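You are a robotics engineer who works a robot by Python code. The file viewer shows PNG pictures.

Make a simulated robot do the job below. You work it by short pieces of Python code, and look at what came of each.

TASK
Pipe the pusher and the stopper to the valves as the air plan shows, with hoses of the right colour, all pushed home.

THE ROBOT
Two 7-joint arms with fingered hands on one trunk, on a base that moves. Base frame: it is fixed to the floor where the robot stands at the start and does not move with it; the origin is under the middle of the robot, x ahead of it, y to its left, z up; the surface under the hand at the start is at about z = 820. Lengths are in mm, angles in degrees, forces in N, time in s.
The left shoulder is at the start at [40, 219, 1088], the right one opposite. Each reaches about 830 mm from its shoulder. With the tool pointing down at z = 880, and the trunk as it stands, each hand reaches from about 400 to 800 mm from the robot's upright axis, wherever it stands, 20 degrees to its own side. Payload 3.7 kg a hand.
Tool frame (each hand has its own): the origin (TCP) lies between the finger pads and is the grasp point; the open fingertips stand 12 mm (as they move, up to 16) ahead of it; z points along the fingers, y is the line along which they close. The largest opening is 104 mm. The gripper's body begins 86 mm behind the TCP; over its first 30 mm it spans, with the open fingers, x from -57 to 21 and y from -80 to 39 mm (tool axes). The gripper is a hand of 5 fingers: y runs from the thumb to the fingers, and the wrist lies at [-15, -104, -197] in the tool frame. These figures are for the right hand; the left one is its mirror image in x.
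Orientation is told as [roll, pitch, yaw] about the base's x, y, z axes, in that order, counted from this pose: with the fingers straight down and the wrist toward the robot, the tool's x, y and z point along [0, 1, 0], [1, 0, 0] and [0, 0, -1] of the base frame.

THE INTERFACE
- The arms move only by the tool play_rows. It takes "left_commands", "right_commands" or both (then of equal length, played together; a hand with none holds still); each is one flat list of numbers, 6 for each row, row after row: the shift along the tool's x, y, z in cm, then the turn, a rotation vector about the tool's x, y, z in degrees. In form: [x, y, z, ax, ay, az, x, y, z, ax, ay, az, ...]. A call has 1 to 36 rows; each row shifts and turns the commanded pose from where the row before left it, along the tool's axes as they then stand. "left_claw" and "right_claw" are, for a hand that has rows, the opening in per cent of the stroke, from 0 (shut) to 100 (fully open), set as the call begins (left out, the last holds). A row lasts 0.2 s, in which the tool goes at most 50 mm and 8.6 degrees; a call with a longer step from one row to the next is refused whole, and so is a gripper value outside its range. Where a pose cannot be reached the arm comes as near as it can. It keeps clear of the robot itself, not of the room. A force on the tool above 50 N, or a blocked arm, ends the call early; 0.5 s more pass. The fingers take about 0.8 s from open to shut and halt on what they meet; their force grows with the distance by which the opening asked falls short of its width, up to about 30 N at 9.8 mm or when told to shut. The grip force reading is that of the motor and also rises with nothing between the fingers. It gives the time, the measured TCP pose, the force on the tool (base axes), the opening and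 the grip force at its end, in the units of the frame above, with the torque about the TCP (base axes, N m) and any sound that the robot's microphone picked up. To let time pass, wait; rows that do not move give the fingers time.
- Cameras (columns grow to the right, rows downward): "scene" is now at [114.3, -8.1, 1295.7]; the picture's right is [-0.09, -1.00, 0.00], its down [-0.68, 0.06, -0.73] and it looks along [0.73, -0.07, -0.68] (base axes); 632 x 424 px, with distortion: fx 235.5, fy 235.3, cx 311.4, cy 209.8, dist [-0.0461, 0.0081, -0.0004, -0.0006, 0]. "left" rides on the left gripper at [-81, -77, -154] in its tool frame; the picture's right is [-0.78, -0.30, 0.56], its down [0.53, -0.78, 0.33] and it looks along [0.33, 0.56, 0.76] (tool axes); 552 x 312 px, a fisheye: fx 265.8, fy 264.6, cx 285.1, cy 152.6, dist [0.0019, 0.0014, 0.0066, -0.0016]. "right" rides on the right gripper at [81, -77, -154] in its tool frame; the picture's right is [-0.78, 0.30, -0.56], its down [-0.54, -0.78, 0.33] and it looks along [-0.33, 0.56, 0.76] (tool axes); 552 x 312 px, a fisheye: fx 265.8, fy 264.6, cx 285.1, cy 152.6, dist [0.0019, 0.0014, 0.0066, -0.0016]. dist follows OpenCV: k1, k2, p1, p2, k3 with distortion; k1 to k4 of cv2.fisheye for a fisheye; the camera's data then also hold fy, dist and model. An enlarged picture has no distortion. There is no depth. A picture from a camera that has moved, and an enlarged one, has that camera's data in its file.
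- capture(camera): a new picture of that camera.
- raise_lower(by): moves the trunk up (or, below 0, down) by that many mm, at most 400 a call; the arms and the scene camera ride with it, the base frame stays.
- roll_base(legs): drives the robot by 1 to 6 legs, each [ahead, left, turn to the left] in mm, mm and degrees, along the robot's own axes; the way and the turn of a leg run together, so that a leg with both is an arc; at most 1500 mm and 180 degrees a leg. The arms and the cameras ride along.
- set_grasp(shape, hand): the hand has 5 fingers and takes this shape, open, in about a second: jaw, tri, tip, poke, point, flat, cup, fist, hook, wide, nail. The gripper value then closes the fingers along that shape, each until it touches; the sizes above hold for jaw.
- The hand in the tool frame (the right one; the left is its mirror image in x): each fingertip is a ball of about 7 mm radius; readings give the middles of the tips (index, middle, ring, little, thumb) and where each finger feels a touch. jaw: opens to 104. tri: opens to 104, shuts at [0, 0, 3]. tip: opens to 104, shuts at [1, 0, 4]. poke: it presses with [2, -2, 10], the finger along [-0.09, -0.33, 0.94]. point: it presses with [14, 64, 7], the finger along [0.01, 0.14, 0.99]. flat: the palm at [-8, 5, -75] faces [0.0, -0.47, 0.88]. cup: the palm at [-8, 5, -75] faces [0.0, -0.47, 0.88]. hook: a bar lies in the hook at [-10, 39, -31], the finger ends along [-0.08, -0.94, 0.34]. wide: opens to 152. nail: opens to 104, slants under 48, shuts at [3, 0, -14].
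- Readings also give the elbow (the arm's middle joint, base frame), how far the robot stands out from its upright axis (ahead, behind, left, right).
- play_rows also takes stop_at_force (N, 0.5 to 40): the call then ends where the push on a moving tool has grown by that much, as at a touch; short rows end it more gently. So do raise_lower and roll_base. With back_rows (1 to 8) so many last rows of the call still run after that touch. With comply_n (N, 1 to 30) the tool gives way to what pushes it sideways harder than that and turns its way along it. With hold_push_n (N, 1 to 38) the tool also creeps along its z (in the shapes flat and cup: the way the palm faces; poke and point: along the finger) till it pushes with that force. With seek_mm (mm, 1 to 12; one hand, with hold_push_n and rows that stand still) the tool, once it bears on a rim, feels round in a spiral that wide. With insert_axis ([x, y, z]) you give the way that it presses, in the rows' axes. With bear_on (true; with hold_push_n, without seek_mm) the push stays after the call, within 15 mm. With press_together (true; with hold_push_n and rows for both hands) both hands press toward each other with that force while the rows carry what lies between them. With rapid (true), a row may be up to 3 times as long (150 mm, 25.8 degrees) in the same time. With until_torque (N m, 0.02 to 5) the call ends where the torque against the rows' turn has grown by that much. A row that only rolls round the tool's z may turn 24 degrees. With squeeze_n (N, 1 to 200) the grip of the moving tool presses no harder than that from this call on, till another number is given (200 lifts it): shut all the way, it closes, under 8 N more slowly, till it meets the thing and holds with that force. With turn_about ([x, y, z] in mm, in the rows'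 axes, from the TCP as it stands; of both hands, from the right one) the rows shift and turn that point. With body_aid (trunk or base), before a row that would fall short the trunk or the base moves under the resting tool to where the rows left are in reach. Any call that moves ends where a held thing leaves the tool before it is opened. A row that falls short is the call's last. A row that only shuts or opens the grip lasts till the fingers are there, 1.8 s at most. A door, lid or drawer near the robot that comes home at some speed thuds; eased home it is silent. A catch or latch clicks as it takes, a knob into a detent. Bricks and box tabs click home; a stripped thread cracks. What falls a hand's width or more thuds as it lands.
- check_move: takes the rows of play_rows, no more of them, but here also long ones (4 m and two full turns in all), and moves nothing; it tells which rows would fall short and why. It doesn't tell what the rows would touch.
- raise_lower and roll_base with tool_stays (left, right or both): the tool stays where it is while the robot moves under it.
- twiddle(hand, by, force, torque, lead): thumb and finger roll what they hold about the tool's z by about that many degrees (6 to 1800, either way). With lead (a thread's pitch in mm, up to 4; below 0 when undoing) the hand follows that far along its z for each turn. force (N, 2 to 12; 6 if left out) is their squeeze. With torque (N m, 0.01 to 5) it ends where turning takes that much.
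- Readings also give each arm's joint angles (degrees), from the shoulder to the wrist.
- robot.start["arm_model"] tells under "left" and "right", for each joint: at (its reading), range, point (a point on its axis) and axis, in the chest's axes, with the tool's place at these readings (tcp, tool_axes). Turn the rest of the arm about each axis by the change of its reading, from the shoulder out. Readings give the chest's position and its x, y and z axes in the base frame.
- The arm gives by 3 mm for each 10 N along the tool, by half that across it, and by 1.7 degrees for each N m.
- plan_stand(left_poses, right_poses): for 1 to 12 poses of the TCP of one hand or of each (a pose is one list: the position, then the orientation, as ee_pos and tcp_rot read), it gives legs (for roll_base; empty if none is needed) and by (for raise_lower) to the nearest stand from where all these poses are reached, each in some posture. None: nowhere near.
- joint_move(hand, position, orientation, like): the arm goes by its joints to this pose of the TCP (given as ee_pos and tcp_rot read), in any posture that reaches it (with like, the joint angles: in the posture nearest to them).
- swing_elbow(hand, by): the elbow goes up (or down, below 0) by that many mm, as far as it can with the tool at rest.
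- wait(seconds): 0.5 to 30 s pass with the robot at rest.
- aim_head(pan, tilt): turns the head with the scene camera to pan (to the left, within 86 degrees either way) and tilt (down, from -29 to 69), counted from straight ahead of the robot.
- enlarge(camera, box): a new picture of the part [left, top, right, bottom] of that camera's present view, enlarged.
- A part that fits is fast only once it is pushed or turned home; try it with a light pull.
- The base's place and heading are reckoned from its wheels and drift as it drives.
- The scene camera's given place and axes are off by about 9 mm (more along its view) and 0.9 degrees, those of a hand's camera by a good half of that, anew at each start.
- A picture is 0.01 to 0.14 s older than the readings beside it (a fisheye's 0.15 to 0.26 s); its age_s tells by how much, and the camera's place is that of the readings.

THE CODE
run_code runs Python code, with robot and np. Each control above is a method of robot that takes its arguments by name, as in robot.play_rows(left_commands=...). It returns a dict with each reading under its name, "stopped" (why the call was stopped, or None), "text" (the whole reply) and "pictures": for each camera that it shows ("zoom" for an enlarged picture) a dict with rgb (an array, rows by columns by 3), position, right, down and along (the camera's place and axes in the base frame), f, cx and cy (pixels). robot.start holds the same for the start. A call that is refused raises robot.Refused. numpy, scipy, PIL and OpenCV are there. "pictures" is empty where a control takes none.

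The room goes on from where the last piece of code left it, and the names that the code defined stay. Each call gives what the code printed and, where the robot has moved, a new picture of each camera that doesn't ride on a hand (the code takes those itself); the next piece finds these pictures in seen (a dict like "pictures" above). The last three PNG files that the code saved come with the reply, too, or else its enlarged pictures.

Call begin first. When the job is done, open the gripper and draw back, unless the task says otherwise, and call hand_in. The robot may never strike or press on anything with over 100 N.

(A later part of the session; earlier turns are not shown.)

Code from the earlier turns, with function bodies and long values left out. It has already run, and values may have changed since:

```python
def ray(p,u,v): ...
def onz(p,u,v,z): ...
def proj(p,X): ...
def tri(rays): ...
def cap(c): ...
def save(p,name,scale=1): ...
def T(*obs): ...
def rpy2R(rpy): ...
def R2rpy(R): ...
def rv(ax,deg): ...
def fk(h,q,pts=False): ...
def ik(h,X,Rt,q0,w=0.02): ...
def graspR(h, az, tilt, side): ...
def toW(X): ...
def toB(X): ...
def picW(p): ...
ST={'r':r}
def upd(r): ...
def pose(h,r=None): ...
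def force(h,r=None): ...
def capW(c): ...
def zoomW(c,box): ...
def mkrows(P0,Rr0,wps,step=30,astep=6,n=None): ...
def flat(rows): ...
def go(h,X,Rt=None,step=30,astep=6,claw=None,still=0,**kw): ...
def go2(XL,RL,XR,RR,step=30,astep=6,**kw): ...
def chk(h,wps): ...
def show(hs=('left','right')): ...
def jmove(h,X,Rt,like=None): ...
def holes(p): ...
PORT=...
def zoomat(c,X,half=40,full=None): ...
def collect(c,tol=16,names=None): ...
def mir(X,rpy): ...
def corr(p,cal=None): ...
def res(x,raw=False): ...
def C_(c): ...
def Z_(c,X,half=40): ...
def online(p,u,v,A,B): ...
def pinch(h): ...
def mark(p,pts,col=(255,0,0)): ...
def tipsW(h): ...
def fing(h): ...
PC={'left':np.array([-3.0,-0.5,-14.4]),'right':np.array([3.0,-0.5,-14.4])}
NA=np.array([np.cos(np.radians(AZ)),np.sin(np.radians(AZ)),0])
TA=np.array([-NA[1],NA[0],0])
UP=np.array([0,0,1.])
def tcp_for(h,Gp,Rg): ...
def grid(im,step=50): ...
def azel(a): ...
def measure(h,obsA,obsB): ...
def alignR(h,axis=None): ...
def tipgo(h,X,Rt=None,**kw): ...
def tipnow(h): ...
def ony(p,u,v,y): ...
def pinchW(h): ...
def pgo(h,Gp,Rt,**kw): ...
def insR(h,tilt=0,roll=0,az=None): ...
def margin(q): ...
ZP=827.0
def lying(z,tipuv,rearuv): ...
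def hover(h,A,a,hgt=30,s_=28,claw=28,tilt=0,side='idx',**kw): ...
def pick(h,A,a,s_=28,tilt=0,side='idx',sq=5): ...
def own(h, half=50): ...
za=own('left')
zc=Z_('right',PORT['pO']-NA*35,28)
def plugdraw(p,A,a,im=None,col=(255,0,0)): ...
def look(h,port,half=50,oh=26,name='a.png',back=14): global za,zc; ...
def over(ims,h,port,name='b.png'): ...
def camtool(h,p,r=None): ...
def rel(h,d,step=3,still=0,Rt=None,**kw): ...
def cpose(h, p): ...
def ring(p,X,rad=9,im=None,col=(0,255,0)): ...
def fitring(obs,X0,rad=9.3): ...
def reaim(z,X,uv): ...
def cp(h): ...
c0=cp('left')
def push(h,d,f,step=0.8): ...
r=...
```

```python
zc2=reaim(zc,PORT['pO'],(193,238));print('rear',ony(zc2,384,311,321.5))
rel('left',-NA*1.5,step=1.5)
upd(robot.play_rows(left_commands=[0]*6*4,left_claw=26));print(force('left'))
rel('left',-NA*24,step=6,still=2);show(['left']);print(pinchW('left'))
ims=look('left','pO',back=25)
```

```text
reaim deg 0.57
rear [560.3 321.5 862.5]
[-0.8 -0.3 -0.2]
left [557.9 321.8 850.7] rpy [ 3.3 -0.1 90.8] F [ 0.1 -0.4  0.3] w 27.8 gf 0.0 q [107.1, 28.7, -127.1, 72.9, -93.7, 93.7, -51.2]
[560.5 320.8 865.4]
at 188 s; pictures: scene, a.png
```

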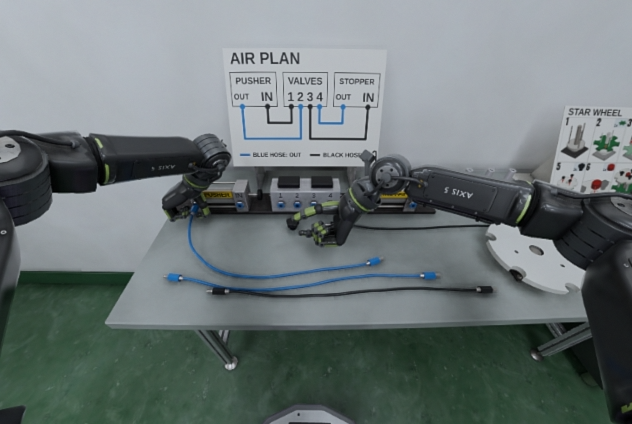

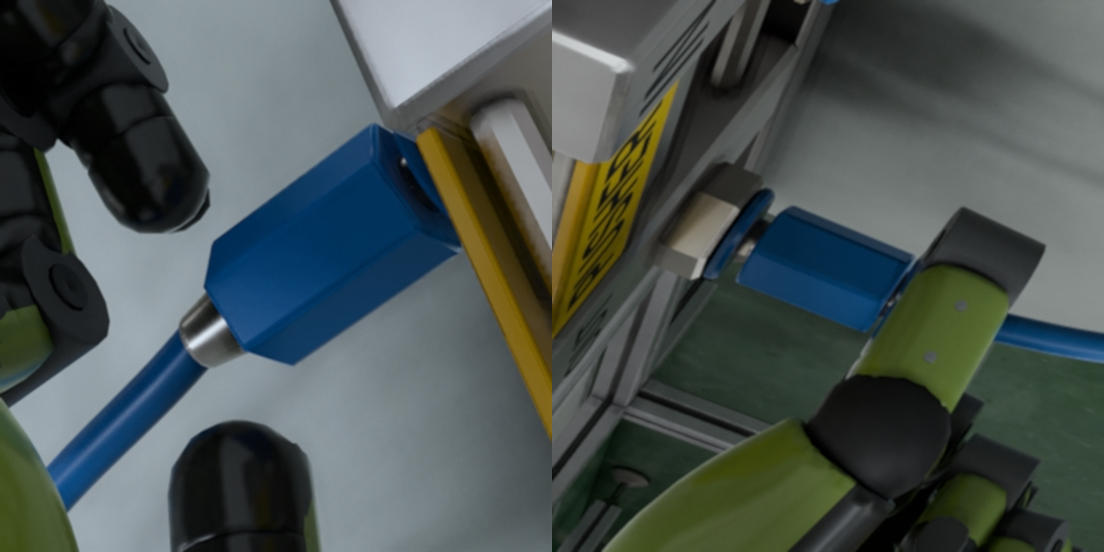

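```python
zc2=reaim(zc,PORT['pO'],(193,238))
print('ferrule',onz(za,195,346,862.8),'pinch by cam',cpose('left',za)[0]+cpose('left',za)[1]@pinch('left'))
rel('left',[0.5,0.5,-2.0],step=2)
upd(robot.play_rows(left_commands=[0]*6*6,left_claw=0,squeeze_n=15));show(['left']);fing('left')
c0=cp('left')
for i in range(5):
    r=push('left',NA*2.0,10)
    if r['stopped'] or force('left')[0]<-24: break
ims=look('left','pO',back=25)
```

```text
reaim deg 0.56
ferrule [559.3 319.1 862.8] pinch by cam [560.3 321.7 864.7]
left [559.  324.3 848.5] rpy [ 3.3 -0.1 90.8] F [-1.2  0.4 -0.1] w 1.7 gf 14.9 q [106.7, 28.7, -127.2, 72.8, -93.8, 93.5, -51.0]
tips [-5.0, 6.0, -13.9] [-2.1, -11.4, -16.0] touch [[-6.0, 2.4, -14.7], None, None, None, [-3.4, -6.0, -16.5]]
moved [ 0.5 -1.5  0.7] F [-6.1  0.2  0. ] w 1.1 15.1 []
tips [-4.2, 6.8, -12.7] [-2.2, -11.4, -14.9] touch [[-5.2, 2.0, -15.0], None, None, None, [-2.8, -6.2, -16.5]]
moved [ 0.2 -1.2 -0.6] F [-11.2   0.7  -0. ] w 0.9 15.0 []
tips [-4.2, 6.8, -12.7] [-2.2, -11.4, -14.9] touch [[-5.6, 3.4, -15.1], None, None, None, [-3.1, -6.2, -16.6]]
moved [ 2.2 -1.5 -0.5] F [-11.8   0.2  -0.4] w 0.7 15.2 []
tips [-4.2, 6.8, -12.7] [-2.2, -11.4, -14.9] touch [[-6.0, 3.5, -15.2], None, None, None, [-2.8, -5.9, -16.9]]
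moved [ 4.6 -1.4 -0.7] F [-12.3   0.7   0.1] w 0.5 14.9 ['heard: snap']
tips [-4.2, 6.8, -12.7] [-0.9, -11.6, -15.6] touch [[-6.1, 2.7, -15.3], None, None, None, [-1.4, -5.3, -17.2]]
moved [ 4.5 -1.6 -1. ] F [-17.    0.4   0.1] w 0.4 15.1 []
tips [-4.2, 6.8, -12.7] [-1.3, -10.1, -16.1] touch [[-6.1, 3.6, -14.8], None, None, None, [-1.4, -5.0, -16.8]]
at 199 s; pictures: scene, a.png
```

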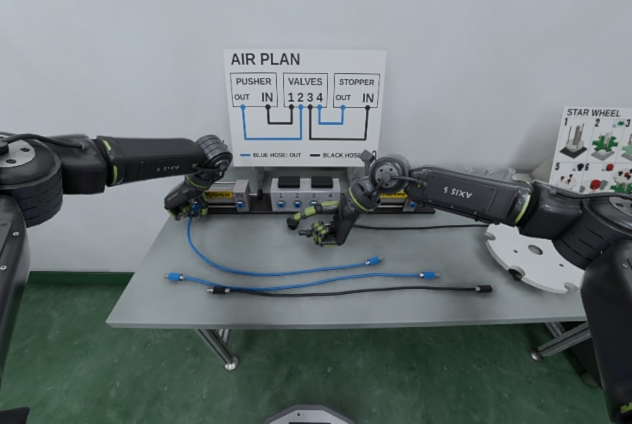

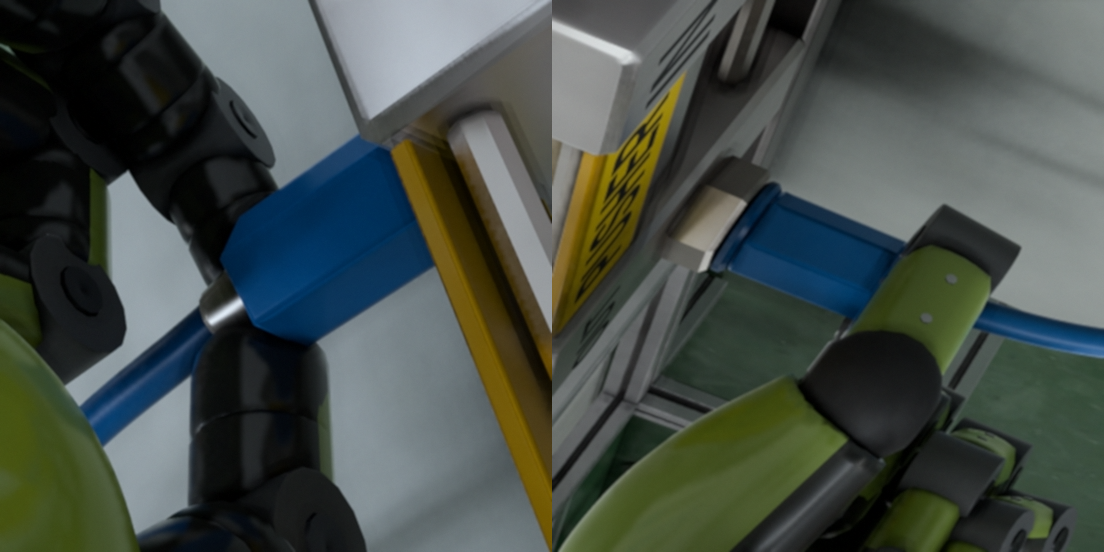

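```python
def pulltest(h,want=4):
    for i in range(8):
        f=force(h)@NA
        if f>want: break
        d=min(3.0,max(1.0,(want+1-f)/3.5))
        rel(h,-NA*d,step=1.0,still=3)
    print('pull',force(h),'moved',cp(h)-c0);fing(h)
pulltest('left')
ims=look('left','pO',back=25)
rel('left',NA*1.0,step=1)
upd(robot.play_rows(left_commands=[0]*6*4,left_claw=24))
rel('left',UP*45-NA*15,step=10,still=2)
z=Z_('right',PORT['pO']-NA*18,26);save(z,'b.png')
```

```text
pull [5.  0.9 0. ] moved [ 1.9 -1.6 -0. ]
tips [-4.1, 5.3, -12.4] [-2.0, -9.9, -16.4] touch [[-5.6, 1.6, -16.0], None, None, None, [-2.0, -5.0, -17.5]]
at 207 s; pictures: scene, a.png, b.png
```

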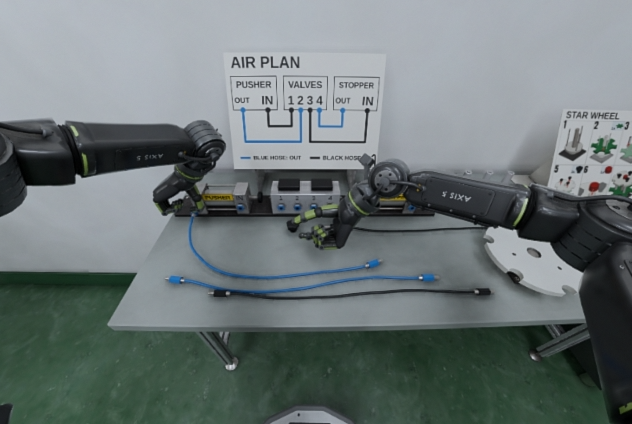

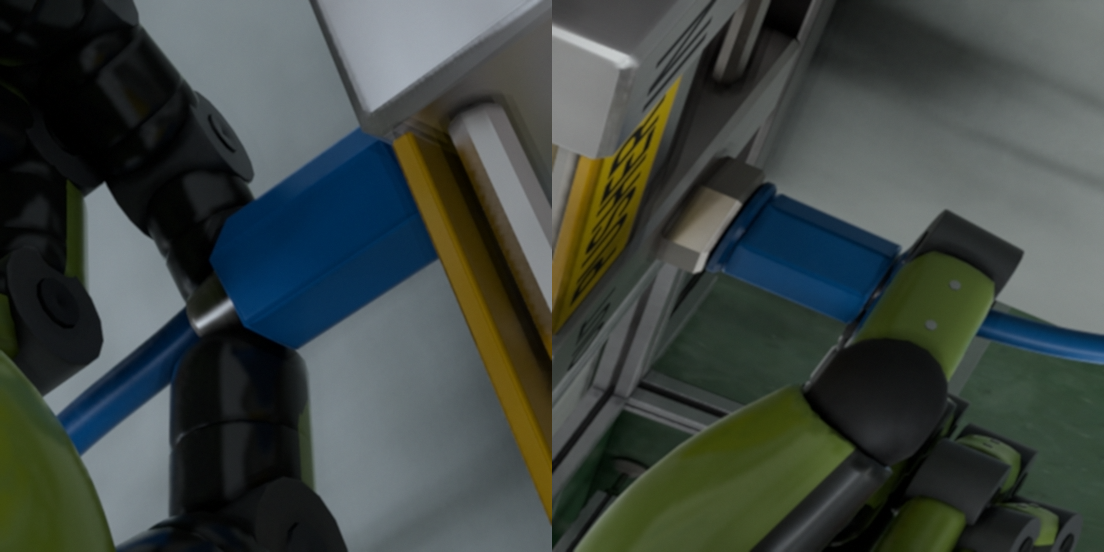

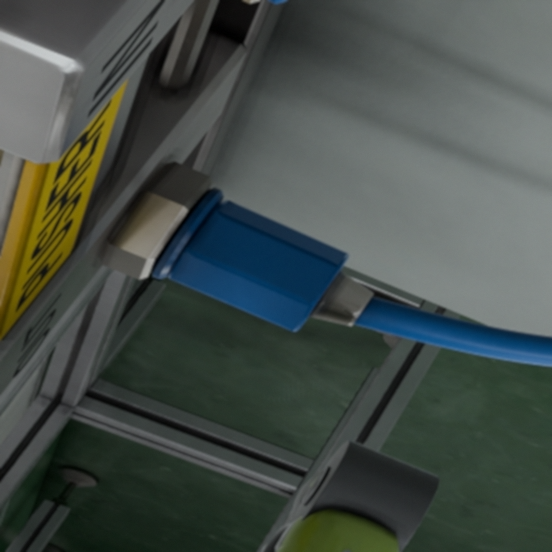

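```python
go('left',(480,300,960),insR('left',0,20,0),step=30)
go('right',(450,-260,990),insR('right',0,30,0),step=40,still=2)
upd(robot.wait(seconds=0.5));show()
S1=C_('scene');save(S1,'b.png',2)
z2=Z_('scene',(445,-140,827),25);save(z2,'a.png')
cz=ST['r']['chest position'][2]
for h in('left','right'):
  for roll in (10,25,40):
    Rt=insR(h,0,roll);Xt=PORT['v2']-NA*10-Rt@PC[h]-[0,0,cz]
    print(h,roll,ik(h,Xt,Rt,np.array(ST['r'][h+'_joint angles'])))
  Rt=graspR(h,-75,0,'idx');print(h,'pick',ik(h,np.array([445,-140,827.])-Rt@PC[h]-[0,0,cz],Rt,np.array(ST['r'][h+'_joint angles'])))
```

```text
left [478.8 300.4 959.7] rpy [-0.3 20.3 90.2] F [-0.1 -0.1 -0.1] w 25.5 gf 0.2 q [121.9, 49.9, -117.1, 96.8, -83.0, 96.9, -48.6]
right [ 450.4 -261.9  989.2] rpy [  0.   29.8 -89.8] F [ 0.1  0.1 -0.1] w 30.6 gf 0.0 q [117.2, 54.5, -102.4, 101.7, -77.9, 101.8, -44.6]
left 10 (array([  93.1,   -8. , -108.1,   36. ,  -92.5,  100.6,  -46.8]), np.float64(0.03699814455361065))
left 25 (array([  94.7,    3.3, -104.6,   49.4,  -85.2,   91. ,  -43.6]), np.float64(0.013461018936808246))
left 40 (array([ 92.3,  13.1, -98.4,  57.6, -81.7,  82.4, -44.8]), np.float64(0.006517332631597546))
left pick (array([  93.4,  -12.7, -107.9,   83.5, -118.8,   86.8,  -63.6]), np.float64(0.0198000782862766))
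right 10 (array([  87.4,  -23. ,  -90.4,   18.3, -112.5,  103. ,  -52.3]), np.float64(19.064264729327025))
right 25 (array([ 90.1, -16.9, -97.4,  22.4, -92.5,  94.7, -52.3]), np.float64(0.14427887365117273))
right 40 (array([ 90.5,  -2.8, -96. ,  41.8, -82.9,  84.4, -47. ]), np.float64(0.020433738791373956))
right pick (array([  95.6,   16.5, -116. ,   69.9,  -55.5,  100.5,   32.6]), np.float64(0.014561921109360493))
at 211 s; pictures: scene, b.png, a.png
```

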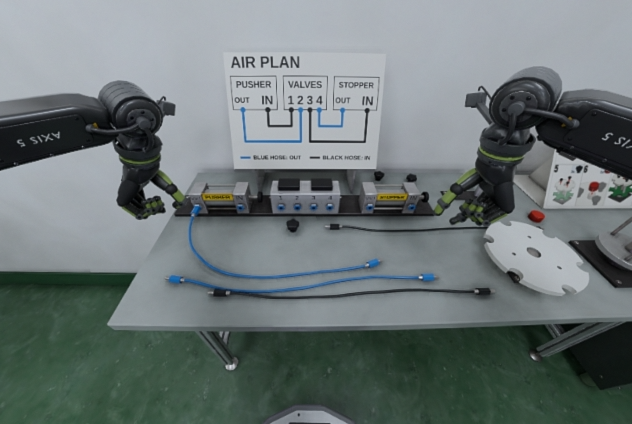

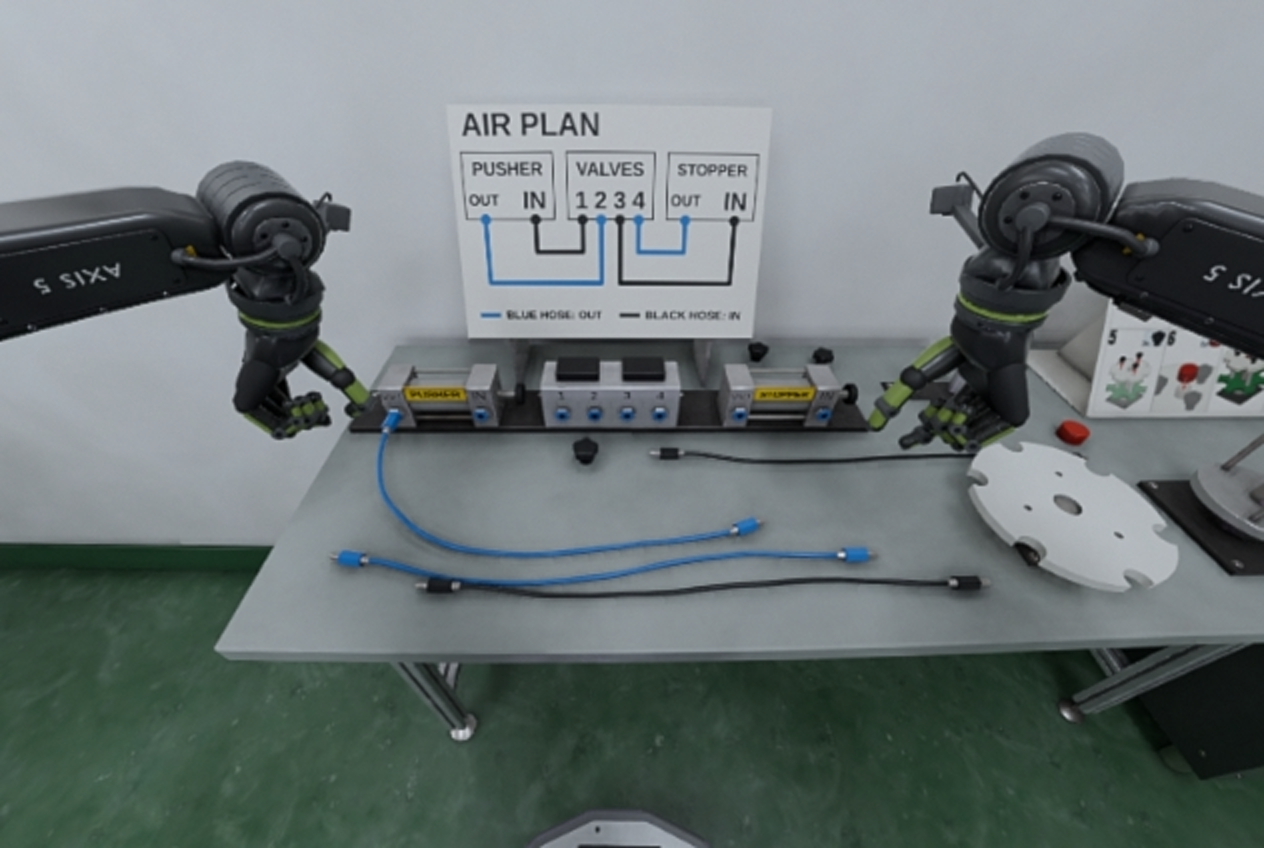

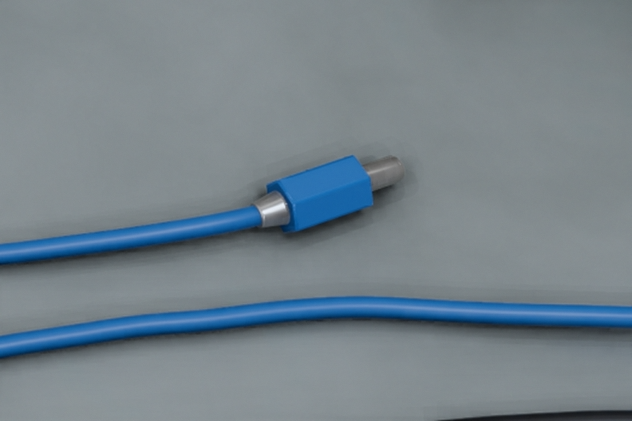

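```python
def lying(z,tipuv,rearuv):
    A=onz(z,*tipuv,ZP);B=onz(z,*rearuv,ZP);a=(A-B)/np.linalg.norm(A-B)
    print('tip',A,'rear',B,'len',round(np.linalg.norm(A-B),1),'az',azel(a)[0])
    return (A+B)/2+a*23.5,a
A,a=lying(z2,(399,168),(258,216))
print('b2 hose',onz(z2,330,309,823),onz(z2,380,309,823))
upd(robot.set_grasp(shape='nail',hand='right'))
go('right',(440,-170,920),graspR('right',-40,0,'idx'),claw=26)
za=hover('right',A,a,hgt=35,claw=26)
save(plugdraw(za,A,a),'a.png');save(C_('right'),'b.png',1.5);fing('right')
```

```text
tip [ 459.4 -168.2  827. ] rear [ 442.1 -124.   827. ] len 47.5 az -68.6
b2 hose [ 414.7 -140.1  823. ] [ 414.9 -154.   823. ]
right [ 448.4 -140.   849.5] rpy [   0.2   -0.1 -158.7] F [-0.   0.1 -0.1] w 27.2 gf 0.1 q [103.2, 15.0, -121.2, 71.9, -51.4, 101.8, 26.4]
tips [1.5, 20.5, -13.3] [2.4, -20.8, -15.2] touch None
at 217 s; pictures: scene, a.png, b.png
```

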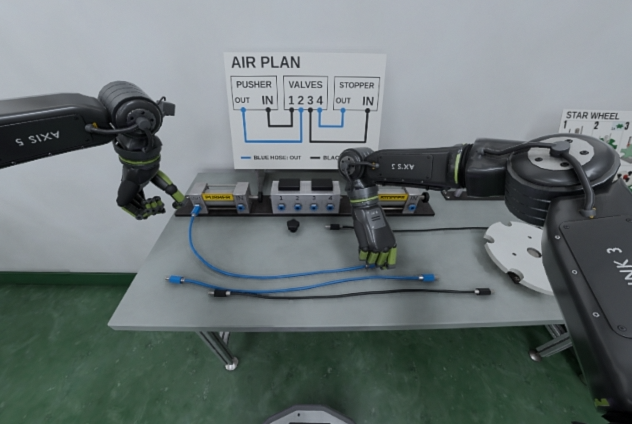

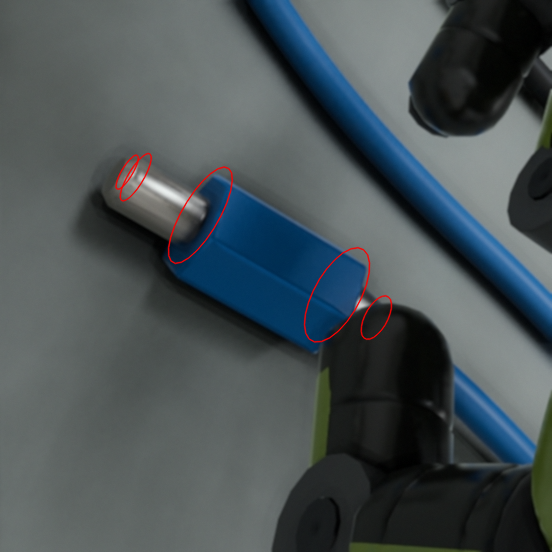

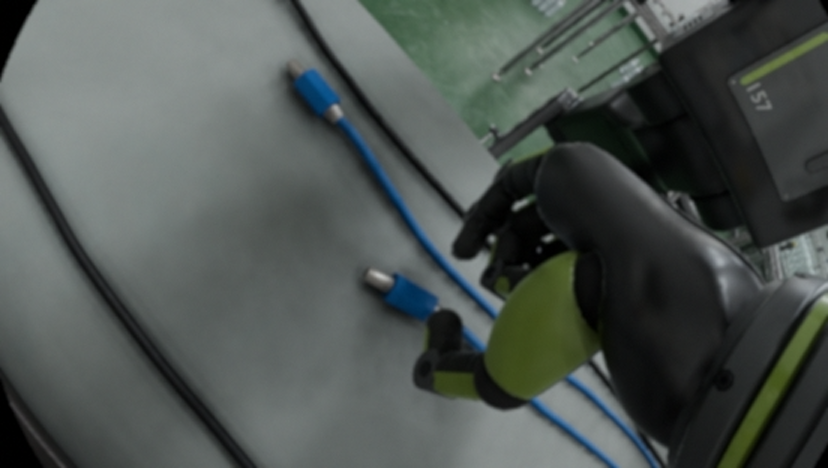

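```python
A2=onz(za,115,183,ZP);print(A2,A2-A)
A=(A+2*A2)/3
ok=pick('right',A,a,s_=28)
if ok:
    upd(robot.play_rows(right_commands=[0]*6*6,right_claw=0,squeeze_n=12));show(['right']);fing('right')
save(own('right'),'a.png')
```

```text
[ 461.9 -167.9  827. ] [2.6 0.  0. ]
STOPPED: stopped in row 7 (right hand): the force on the tool changed by as much as was asked; the commanded pose now lies on the row's line, as far along as the tool got
touch: pinch [ 451.  -140.4  829.1] want [ 450.9 -141.8  827. ]
tips [1.5, 20.5, -13.3] [2.4, -20.8, -15.2] touch None
[ 451.4 -141.6  829.8] [0.3 0.4 2.2]
tips [2.4, 20.9, -13.2] [2.4, -20.8, -15.2] touch None
shut [ 452.  -141.   830.1] 10.9 5.5
tips [3.2, 11.8, -13.9] [1.7, -14.0, -15.6] touch [[2.6, 7.1, -13.2], None, None, None, [1.1, -9.2, -13.2]]
lift [ 451.7 -140.9  839.4] 10.3 4.7
tips [3.2, 11.8, -13.9] [1.7, -14.0, -15.6] touch [[2.5, 6.7, -12.8], None, None, None, [2.7, -9.4, -13.3]]
right [ 449.8 -138.9  824.5] rpy [  -0.3    0.1 -158.9] F [-0.1  0.1 -0.2] w 8.5 gf 11.5 q [100.2, 14.5, -121.5, 70.5, -53.0, 99.9, 25.6]
tips [2.4, 9.9, -13.9] [1.7, -14.0, -15.6] touch [[3.1, 5.8, -13.0], None, None, None, [1.0, -8.8, -10.4]]
at 226 s; pictures: scene, a.png
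```

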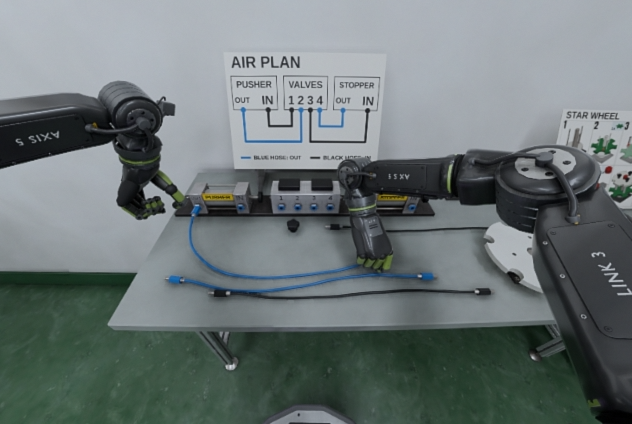

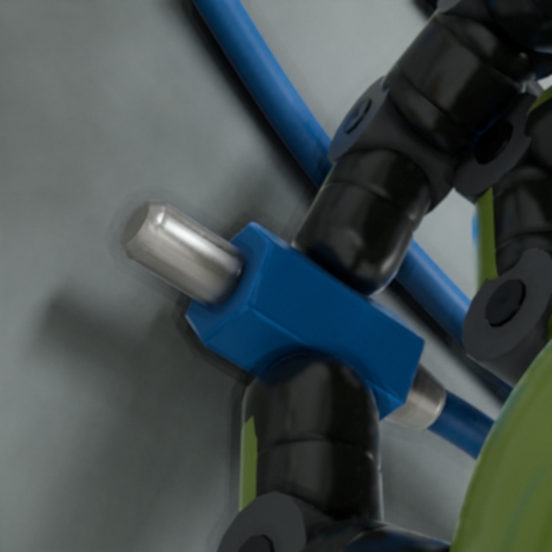

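```python
def setdown(h,Gp,Rt,claw=26):
    pgo(h,np.array([Gp[0],Gp[1],842.]),Rt,step=10,astep=4)
    r=pgo(h,np.array([Gp[0],Gp[1],824.]),Rt,step=2,stop_at_force=1.5)
    print('down',pinchW(h))
    upd(robot.play_rows(**{h+'_commands':[0]*6*4,h+'_claw':claw}))
    rel(h,UP*45,step=12)
setdown('right',(495,-85),graspR('right',-50,0,'idx'))
go('right',(450,-280,970),insR('right',0,40,0),step=40,still=2)
upd(robot.wait(seconds=0.5))
z2=Z_('scene',(495,-85,827),25);save(z2,'a.png')
```

```text
STOPPED: stopped in row 8 (right hand): the force on the tool changed by as much as was asked; the commanded pose now lies on the row's line, as far along as the tool got
down [495.4 -87.7 831.5]
at 237 s; pictures: scene, a.png
```

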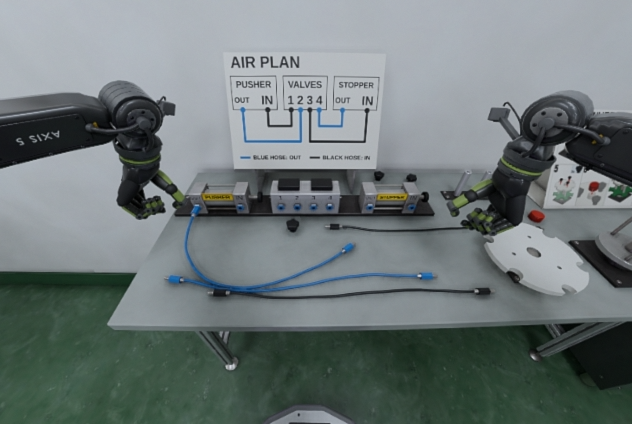

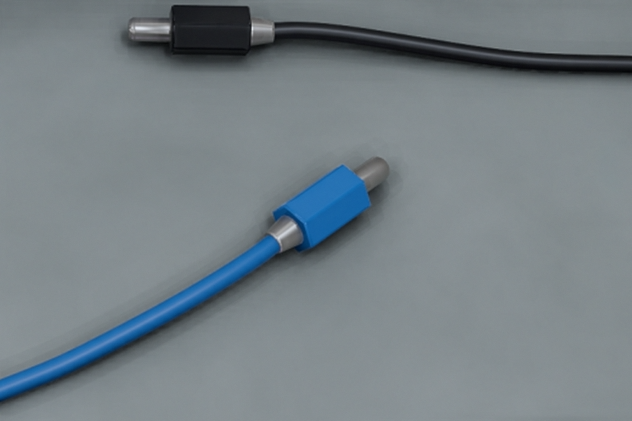

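```python
A,a=lying(z2,(380,167),(275,241))
go('left',(480,60,930),graspR('left',-30,0,'idx'),step=35,claw=26)
za=hover('left',A,a,hgt=35,claw=26)
if za is not None: save(plugdraw(za,A,a),'a.png')
```

```text
tip [ 512.7 -108.2  827. ] rear [483.5 -72.9 827. ] len 45.9 az -50.3
left [494.4 -84.1 848.2] rpy [-0.2  0.  39.9] F [ 0.  -0.1  0.1] w 27.2 gf 0.1 q [92.9, -9.5, -101.9, 74.7, -114.8, 99.5, -56.2]
at 242 s; pictures: scene, a.png
```

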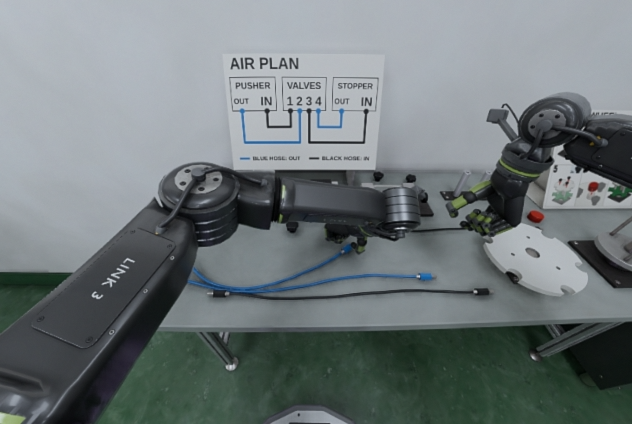

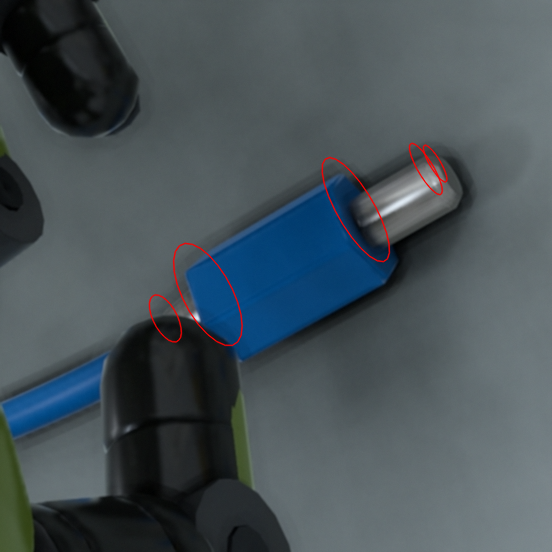

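```python
A2=onz(za,448,181,ZP);print(A2,A2-A)
A=A2
ok=pick('left',A,a,s_=27)
if ok:
    upd(robot.play_rows(left_commands=[0]*6*6,left_claw=0,squeeze_n=12));show(['left']);fing('left')
save(own('left'),'a.png')
```

```text
[ 511.1 -111.2  827. ] [-2.  -2.5  0. ]
STOPPED: stopped in row 9 (left hand): the force on the tool changed by as much as was asked; the commanded pose now lies on the row's line, as far along as the tool got
touch: pinch [493.5 -87.2 827.4] want [493.8 -90.4 827. ]
tips [-2.2, 20.5, -14.2] [-1.5, -20.7, -14.6] touch [[-5.7, 16.5, -6.7], None, None, None, None]
[493.1 -87.1 827.7] [ 0.5 -0.3  2.8]
tips [-1.1, 20.7, -14.3] [-1.5, -20.7, -14.6] touch [[-5.8, 17.5, -6.7], None, None, None, None]
shut [493.  -90.1 826.2] 13.2 5.3
tips [-3.9, 13.1, -13.9] [-2.7, -15.4, -15.2] touch [[-5.3, 10.9, -13.3], None, None, None, [-3.4, -8.1, -14.4]]
lift [492.9 -88.9 837.9] 12.7 5.1
tips [-3.9, 13.1, -13.9] [-2.7, -15.4, -15.2] touch [[-2.8, 7.5, -15.9], None, None, None, [-3.4, -9.1, -13.9]]
left [491.7 -85.6 823.3] rpy [ 0.   0.  39.9] F [ 0.2 -0.   0.1] w 10.8 gf 12.5 q [85.4, -9.8, -97.8, 73.1, -123.4, 102.3, -57.9]
tips [-4.4, 10.4, -13.8] [-3.0, -13.3, -14.7] touch [[-4.0, 7.5, -16.4], None, None, None, [-3.0, -8.5, -12.6]]
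at 251 s; pictures: scene, a.png
```

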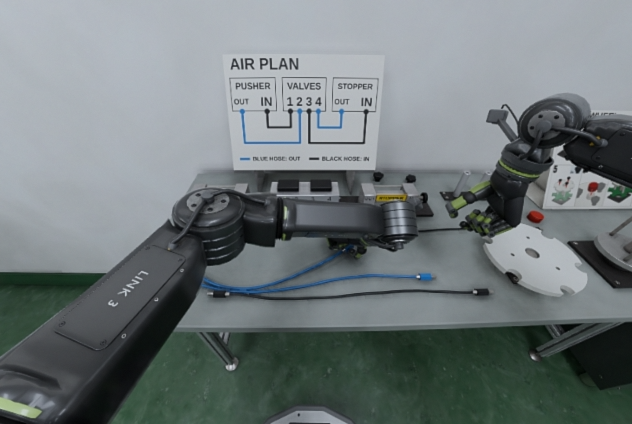

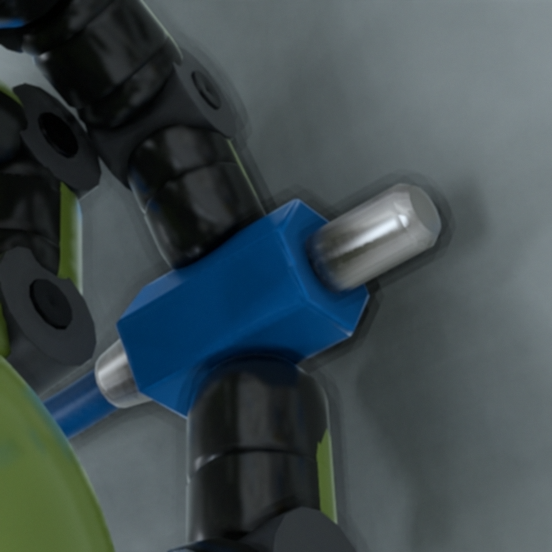

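```python
Rl=insR('left',0,20)
print(chk('left',[(tcp_for('left',(530,-20,875),insR('left',0,10,-20)),insR('left',0,10,-20)),(tcp_for('left',PORT['v2']-NA*45,Rl),Rl),(tcp_for('left',PORT['v2']-NA*10,Rl),Rl)]))
pgo('left',(500,-80,865),pose('left')[1],step=10)
pgo('left',(535,-20,878),insR('left',0,10,-20),step=12,astep=4)
pgo('left',(548,44,876),Rl,step=12,astep=4)
pgo('left',PORT['v2']-NA*42+UP*0,Rl,step=6,still=1)
Ro=insR('right',0,72,0)
go('right',(490,-170,910),Ro,step=40,still=2)
upd(robot.wait(seconds=0.5));show();fing('left')
ims=look('left','v2',back=24,oh=36);save(C_('right'),'c.png',1.5)
```

```text
every row is in reach
left fingertips at the last pose, as now bent (base frame): [[745.0, 217.0, 859.0], [735.0, 223.0, 906.0], [718.0, 228.0, 912.0], [707.0, 232.0, 919.0], [738.0, 195.0, 869.0]]
left [559.   39.5 850.9] rpy [-0.1 20.1 91.4] F [ 0.1 -0.2 -0.3] w 10.8 gf 11.9 q [89.5, 7.0, -92.9, 61.8, -98.6, 101.0, -34.4]
right [ 490.  -170.3  910.8] rpy [  0.4  72.1 -89.4] F [-0.2  0.2 -0. ] w 27.9 gf 0.0 q [96.1, 57.9, -101.8, 93.9, -56.1, 64.6, -63.7]
tips [-4.3, 11.1, -13.9] [-3.5, -14.1, -15.4] touch [[-4.1, 6.9, -15.2], None, None, None, [-3.8, -9.3, -14.3]]
at 260 s; pictures: scene, a.png, c.png
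```

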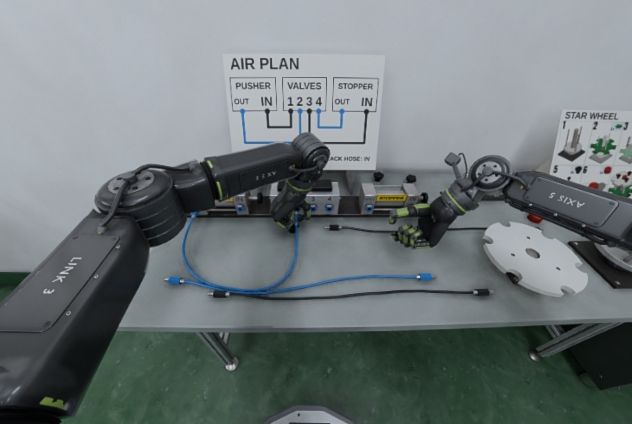

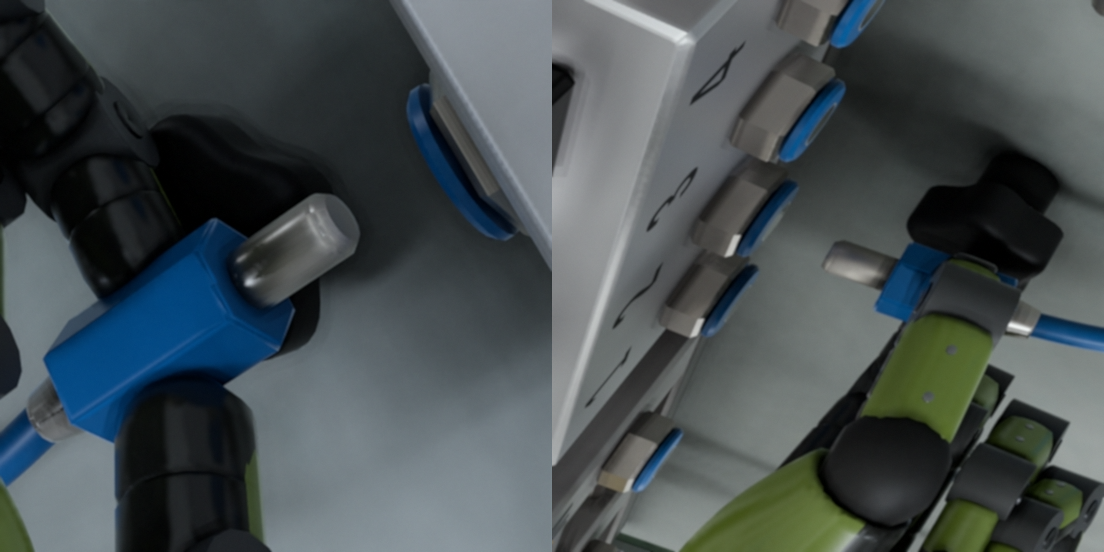

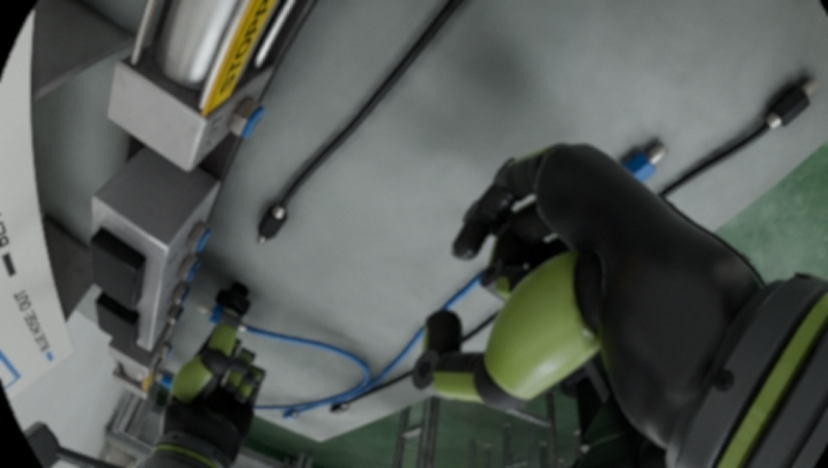

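```python
def offs(h,port,own_tip,own_rear,own_collar,side_tip,side_rear,side_port):
    global A,a
    Pp=PORT[port]
    print('pred own',proj(za,Pp+NA*1.5)[0],'pred side',proj(zc,Pp)[0])
    z1=reaim(za,Pp+NA*1.5,own_collar) if own_collar is not None else za
    z2=reaim(zc,Pp,side_port)
    A,a=measure(h,[(z1,*own_tip),(z2,*side_tip)],[(z1,*own_rear),(z2,*side_rear)])
    d=A-Pp;print('tip-port (n,t,z)',np.array([d@NA,d@TA,d[2]]))
    save(np.hstack([ring(z,Pp,im=plugdraw(z,A,a)) for z in (z1,z2)]),'a.png')
    return np.array([d@NA,d@TA,d[2]])
d=offs('left','v2',(340,217),(45,415),(462,162),(277,254),(484,325),(221,219))
```

```text
pred own [460.6 147.9] pred side [230.5 219.5]
reaim deg 0.57
reaim deg 0.28
tip [590.1  46.6 865.4] [0.5 0.5] rear [541.9  44.9 860.8] [1.2 1.2] len 48.5 az,el (2.0, 5.5) in hand [-31.3   1.  -15.8] [-100.   -2.   -9.]
tip-port (n,t,z) [-13.6   1.9   1.1]
at 260 s; pictures: a.png
```

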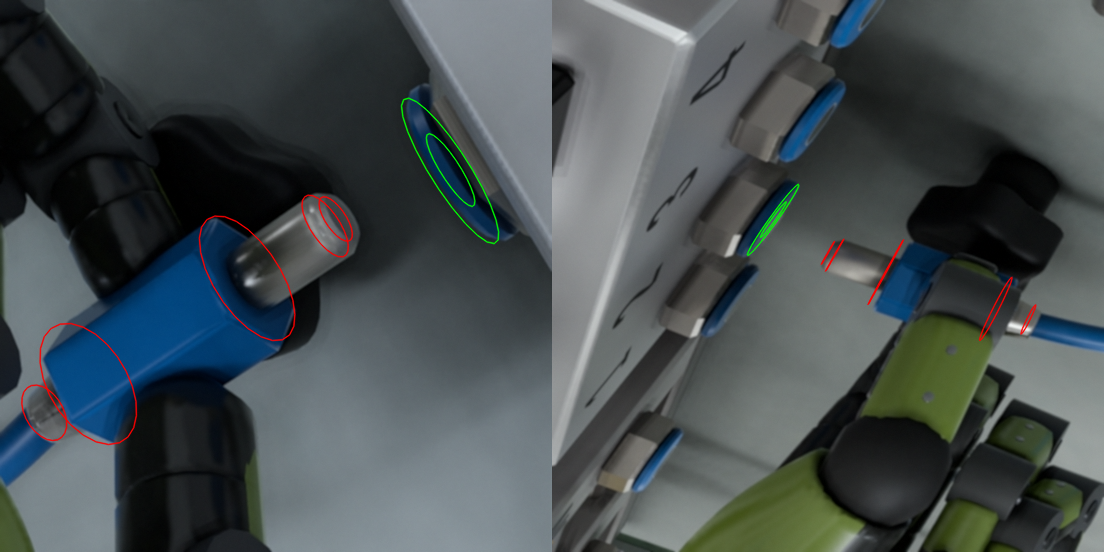

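```python
def approach(h,d):
    global c0
    c0=cp(h)
    rel(h,NA*(-d[0]-4)-TA*d[1]-UP*d[2],step=3,still=1)
    r=rel(h,NA*9,step=1.0,stop_at_force=2.5)
    upd(robot.play_rows(**{h+'_commands':[0]*6*3}))
    m=cp(h)-c0;print('moved',m,'depth',round(m@NA+d[0],1),'F',force(h));fing(h)
approach('left',d)
ims=look('left','v2',back=20,oh=36)
```

```text
STOPPED: stopped in row 10 (left hand): the force on the tool changed by as much as was asked; the commanded pose now lies on the row's line, as far along as the tool got
moved [17.5 -2.8 -0.7] depth 3.8 F [-1.2  0.  -0.7]
tips [-4.3, 11.1, -13.9] [-3.5, -14.1, -15.4] touch [[-2.0, 7.2, -14.0], None, None, None, [-3.3, -8.6, -14.7]]
at 264 s; pictures: scene, a.png
```

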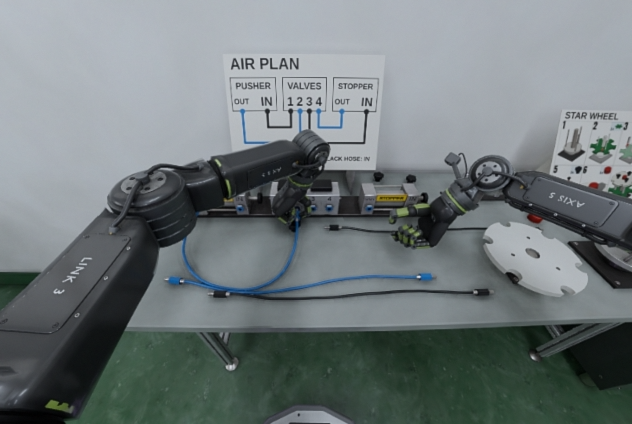

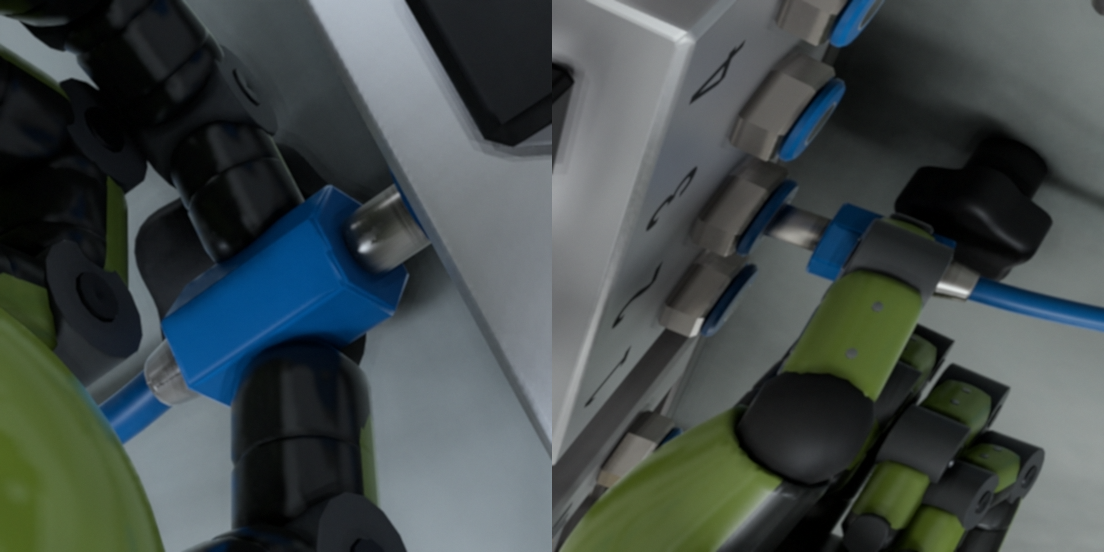

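```python
P,R_=pose('left');Gc=P+R_@(pinch('left')+[0,0,0])
Rt=rv(NA,14)@R_
print(chk('left',[(Gc+NA*14+UP*2-Rt@pinch('left'),Rt)]))
go('left',Gc+NA*1+UP*1.8-Rt@pinch('left'),Rt,step=1,astep=2,still=2);show(['left']);fing('left')
r=push('left',NA*4+UP*0.9,6)
ims=look('left','v2',back=20,oh=36)
```

```text
every row is in reach
left fingertips at the last pose, as now bent (base frame): [[744.0, 217.0, 863.0], [730.0, 213.0, 909.0], [713.0, 216.0, 915.0], [701.0, 219.0, 921.0], [736.0, 194.0, 866.0]]
left [575.6  42.1 850.3] rpy [ 0.   6.1 91.5] F [-2.7  1.3 -1.3] w 10.8 gf 11.8 q [90.3, -6.5, -99.9, 42.1, -102.8, 107.1, -42.2]
tips [-4.3, 11.1, -13.9] [-3.5, -14.1, -15.4] touch [[-4.6, 6.6, -15.6], None, None, None, [-2.9, -8.2, -13.8]]
moved [21.2  2.6  1.5] F [-4.1  1.2 -0.9] w 10.7 12.4 []
tips [-4.3, 11.1, -13.9] [-3.5, -14.1, -15.4] touch [[-2.1, 6.5, -15.0], None, None, None, [-3.0, -8.2, -14.3]]
at 269 s; pictures: scene, a.png
```

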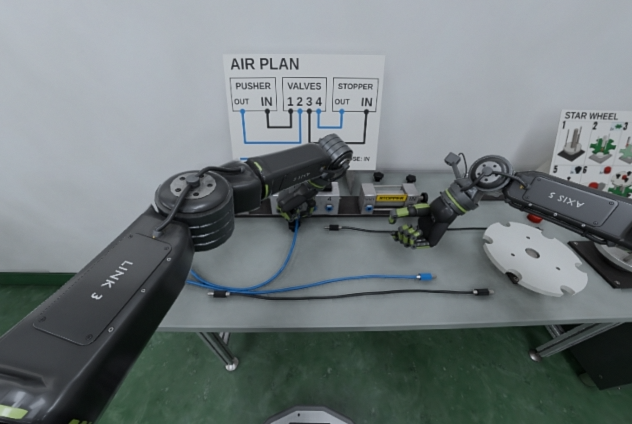

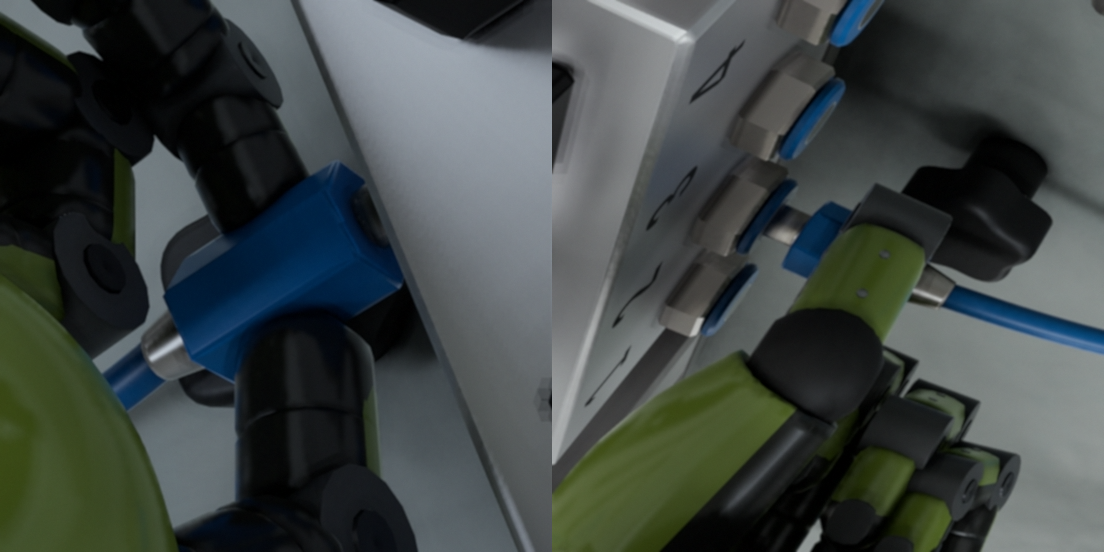

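```python
upd(robot.play_rows(left_commands=[0]*6*4,left_claw=0,squeeze_n=22));fing('left')
def pushhome(h,n=6,fmax=17,lat=True):
    snap=False
    for i in range(n):
        f=force(h);side=(TA*np.clip(f@TA,-2,2)+UP*np.clip(f[2],-2,2))*0.15 if lat else 0
        r=rel(h,NA*2.0+side,step=0.8,stop_at_force=9)
        r2=upd(robot.play_rows(**{h+'_commands':[0]*6*3}))
        snd=[l for l in (r['text']+'\n'+r2['text']).split('\n') if 'heard' in l.lower()]
        print('moved',cp(h)-c0,'F',force(h),'w',ST['r'][h+'_gripper_width'],ST['r'][h+'_gripper_force'],snd)
        if any('snap' in s_ or 'click' in s_ for s_ in snd): snap=True
        if -force(h)@NA>fmax: break
    fing(h);return snap
snap=pushhome('left',n=5)
ims=look('left','v2',back=20,oh=36)
```

```text
tips [-3.4, 11.1, -14.3] [-3.0, -13.0, -14.5] touch [[-2.0, 7.1, -12.6], None, None, None, [-2.8, -8.4, -13.9]]
moved [22.9  2.6  1.4] F [-6.3  0.7 -0.4] w 8.6 22.6 []
moved [24.5  1.6  1.9] F [-9.9  1.5 -0.2] w 8.6 21.8 []
moved [24.5  2.3  1.3] F [-11.7   1.7   0.1] w 8.6 22.3 []
moved [26.6  2.4  1.7] F [-14.5   1.5  -0.3] w 8.7 21.3 []
moved [30.6  2.3  2.2] F [-12.    1.3  -0. ] w 8.4 21.9 ['heard: snap']
tips [-3.4, 11.1, -14.3] [-1.6, -12.9, -14.0] touch [[-2.9, 7.4, -13.5], None, None, None, [-2.3, -7.9, -14.2]]
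at 278 s; pictures: scene, a.png
```

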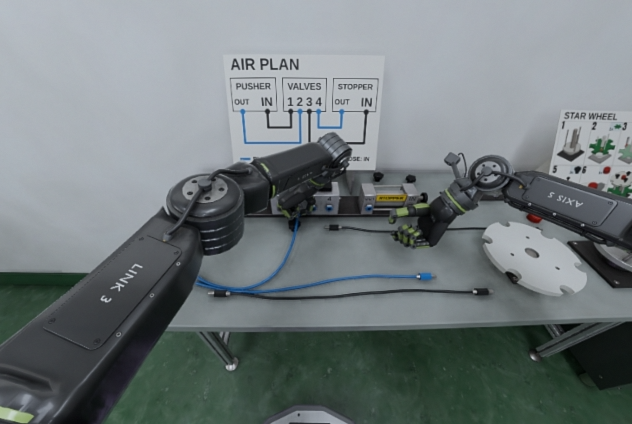

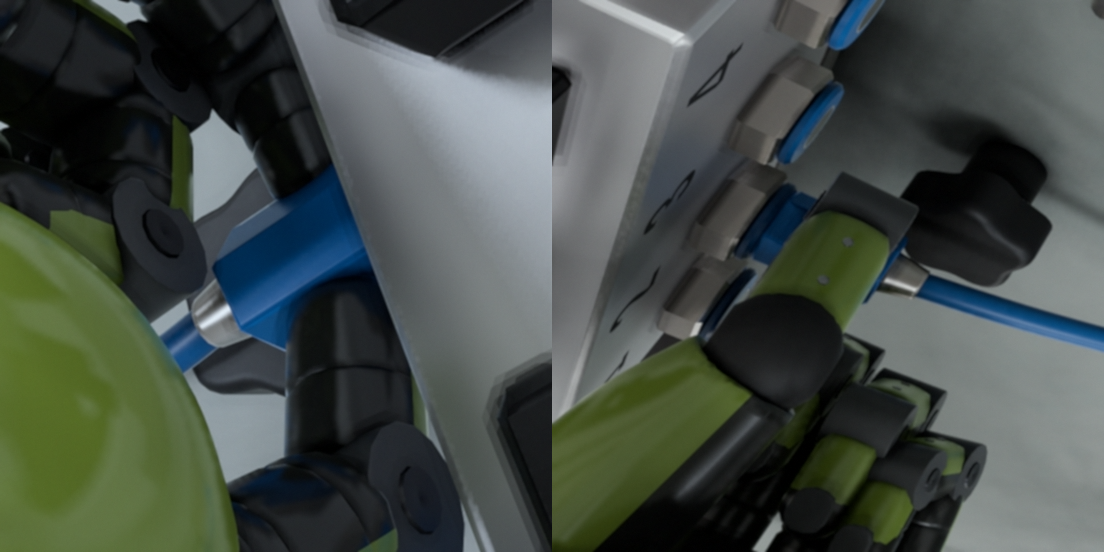

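```python
pulltest('left')
def release(h,claw=22):
    f=force(h)@NA
    rel(h,NA*np.clip(f/4,0,1.5),step=1)
    upd(robot.play_rows(**{h+'_commands':[0]*6*4,h+'_claw':claw}))
    rel(h,UP*20-NA*6,step=6);rel(h,UP*35-NA*40,step=12,still=1)
release('left')
z=Z_('right',PORT['v2']-NA*18,36);save(z,'b.png')
go('left',(470,250,970),insR('left',0,30,0),step=35)
go('right',(450,-300,990),insR('right',0,40,0),step=40,still=2)
upd(robot.wait(seconds=0.5))
S1=C_('scene');save(S1,'a.png',2)
z2=corr(zoomW('scene',[440,195,560,275]));save(z2,'c.png')
```

```text
pull [ 4.5 -0.1  0.1] moved [27.   2.1  1.1]
tips [-3.3, 10.0, -14.0] [-4.4, -11.8, -15.3] touch [[-3.5, 6.6, -14.3], None, None, None, [-3.7, -9.0, -13.4]]
at 291 s; pictures: scene, b.png, a.png, c.png
```

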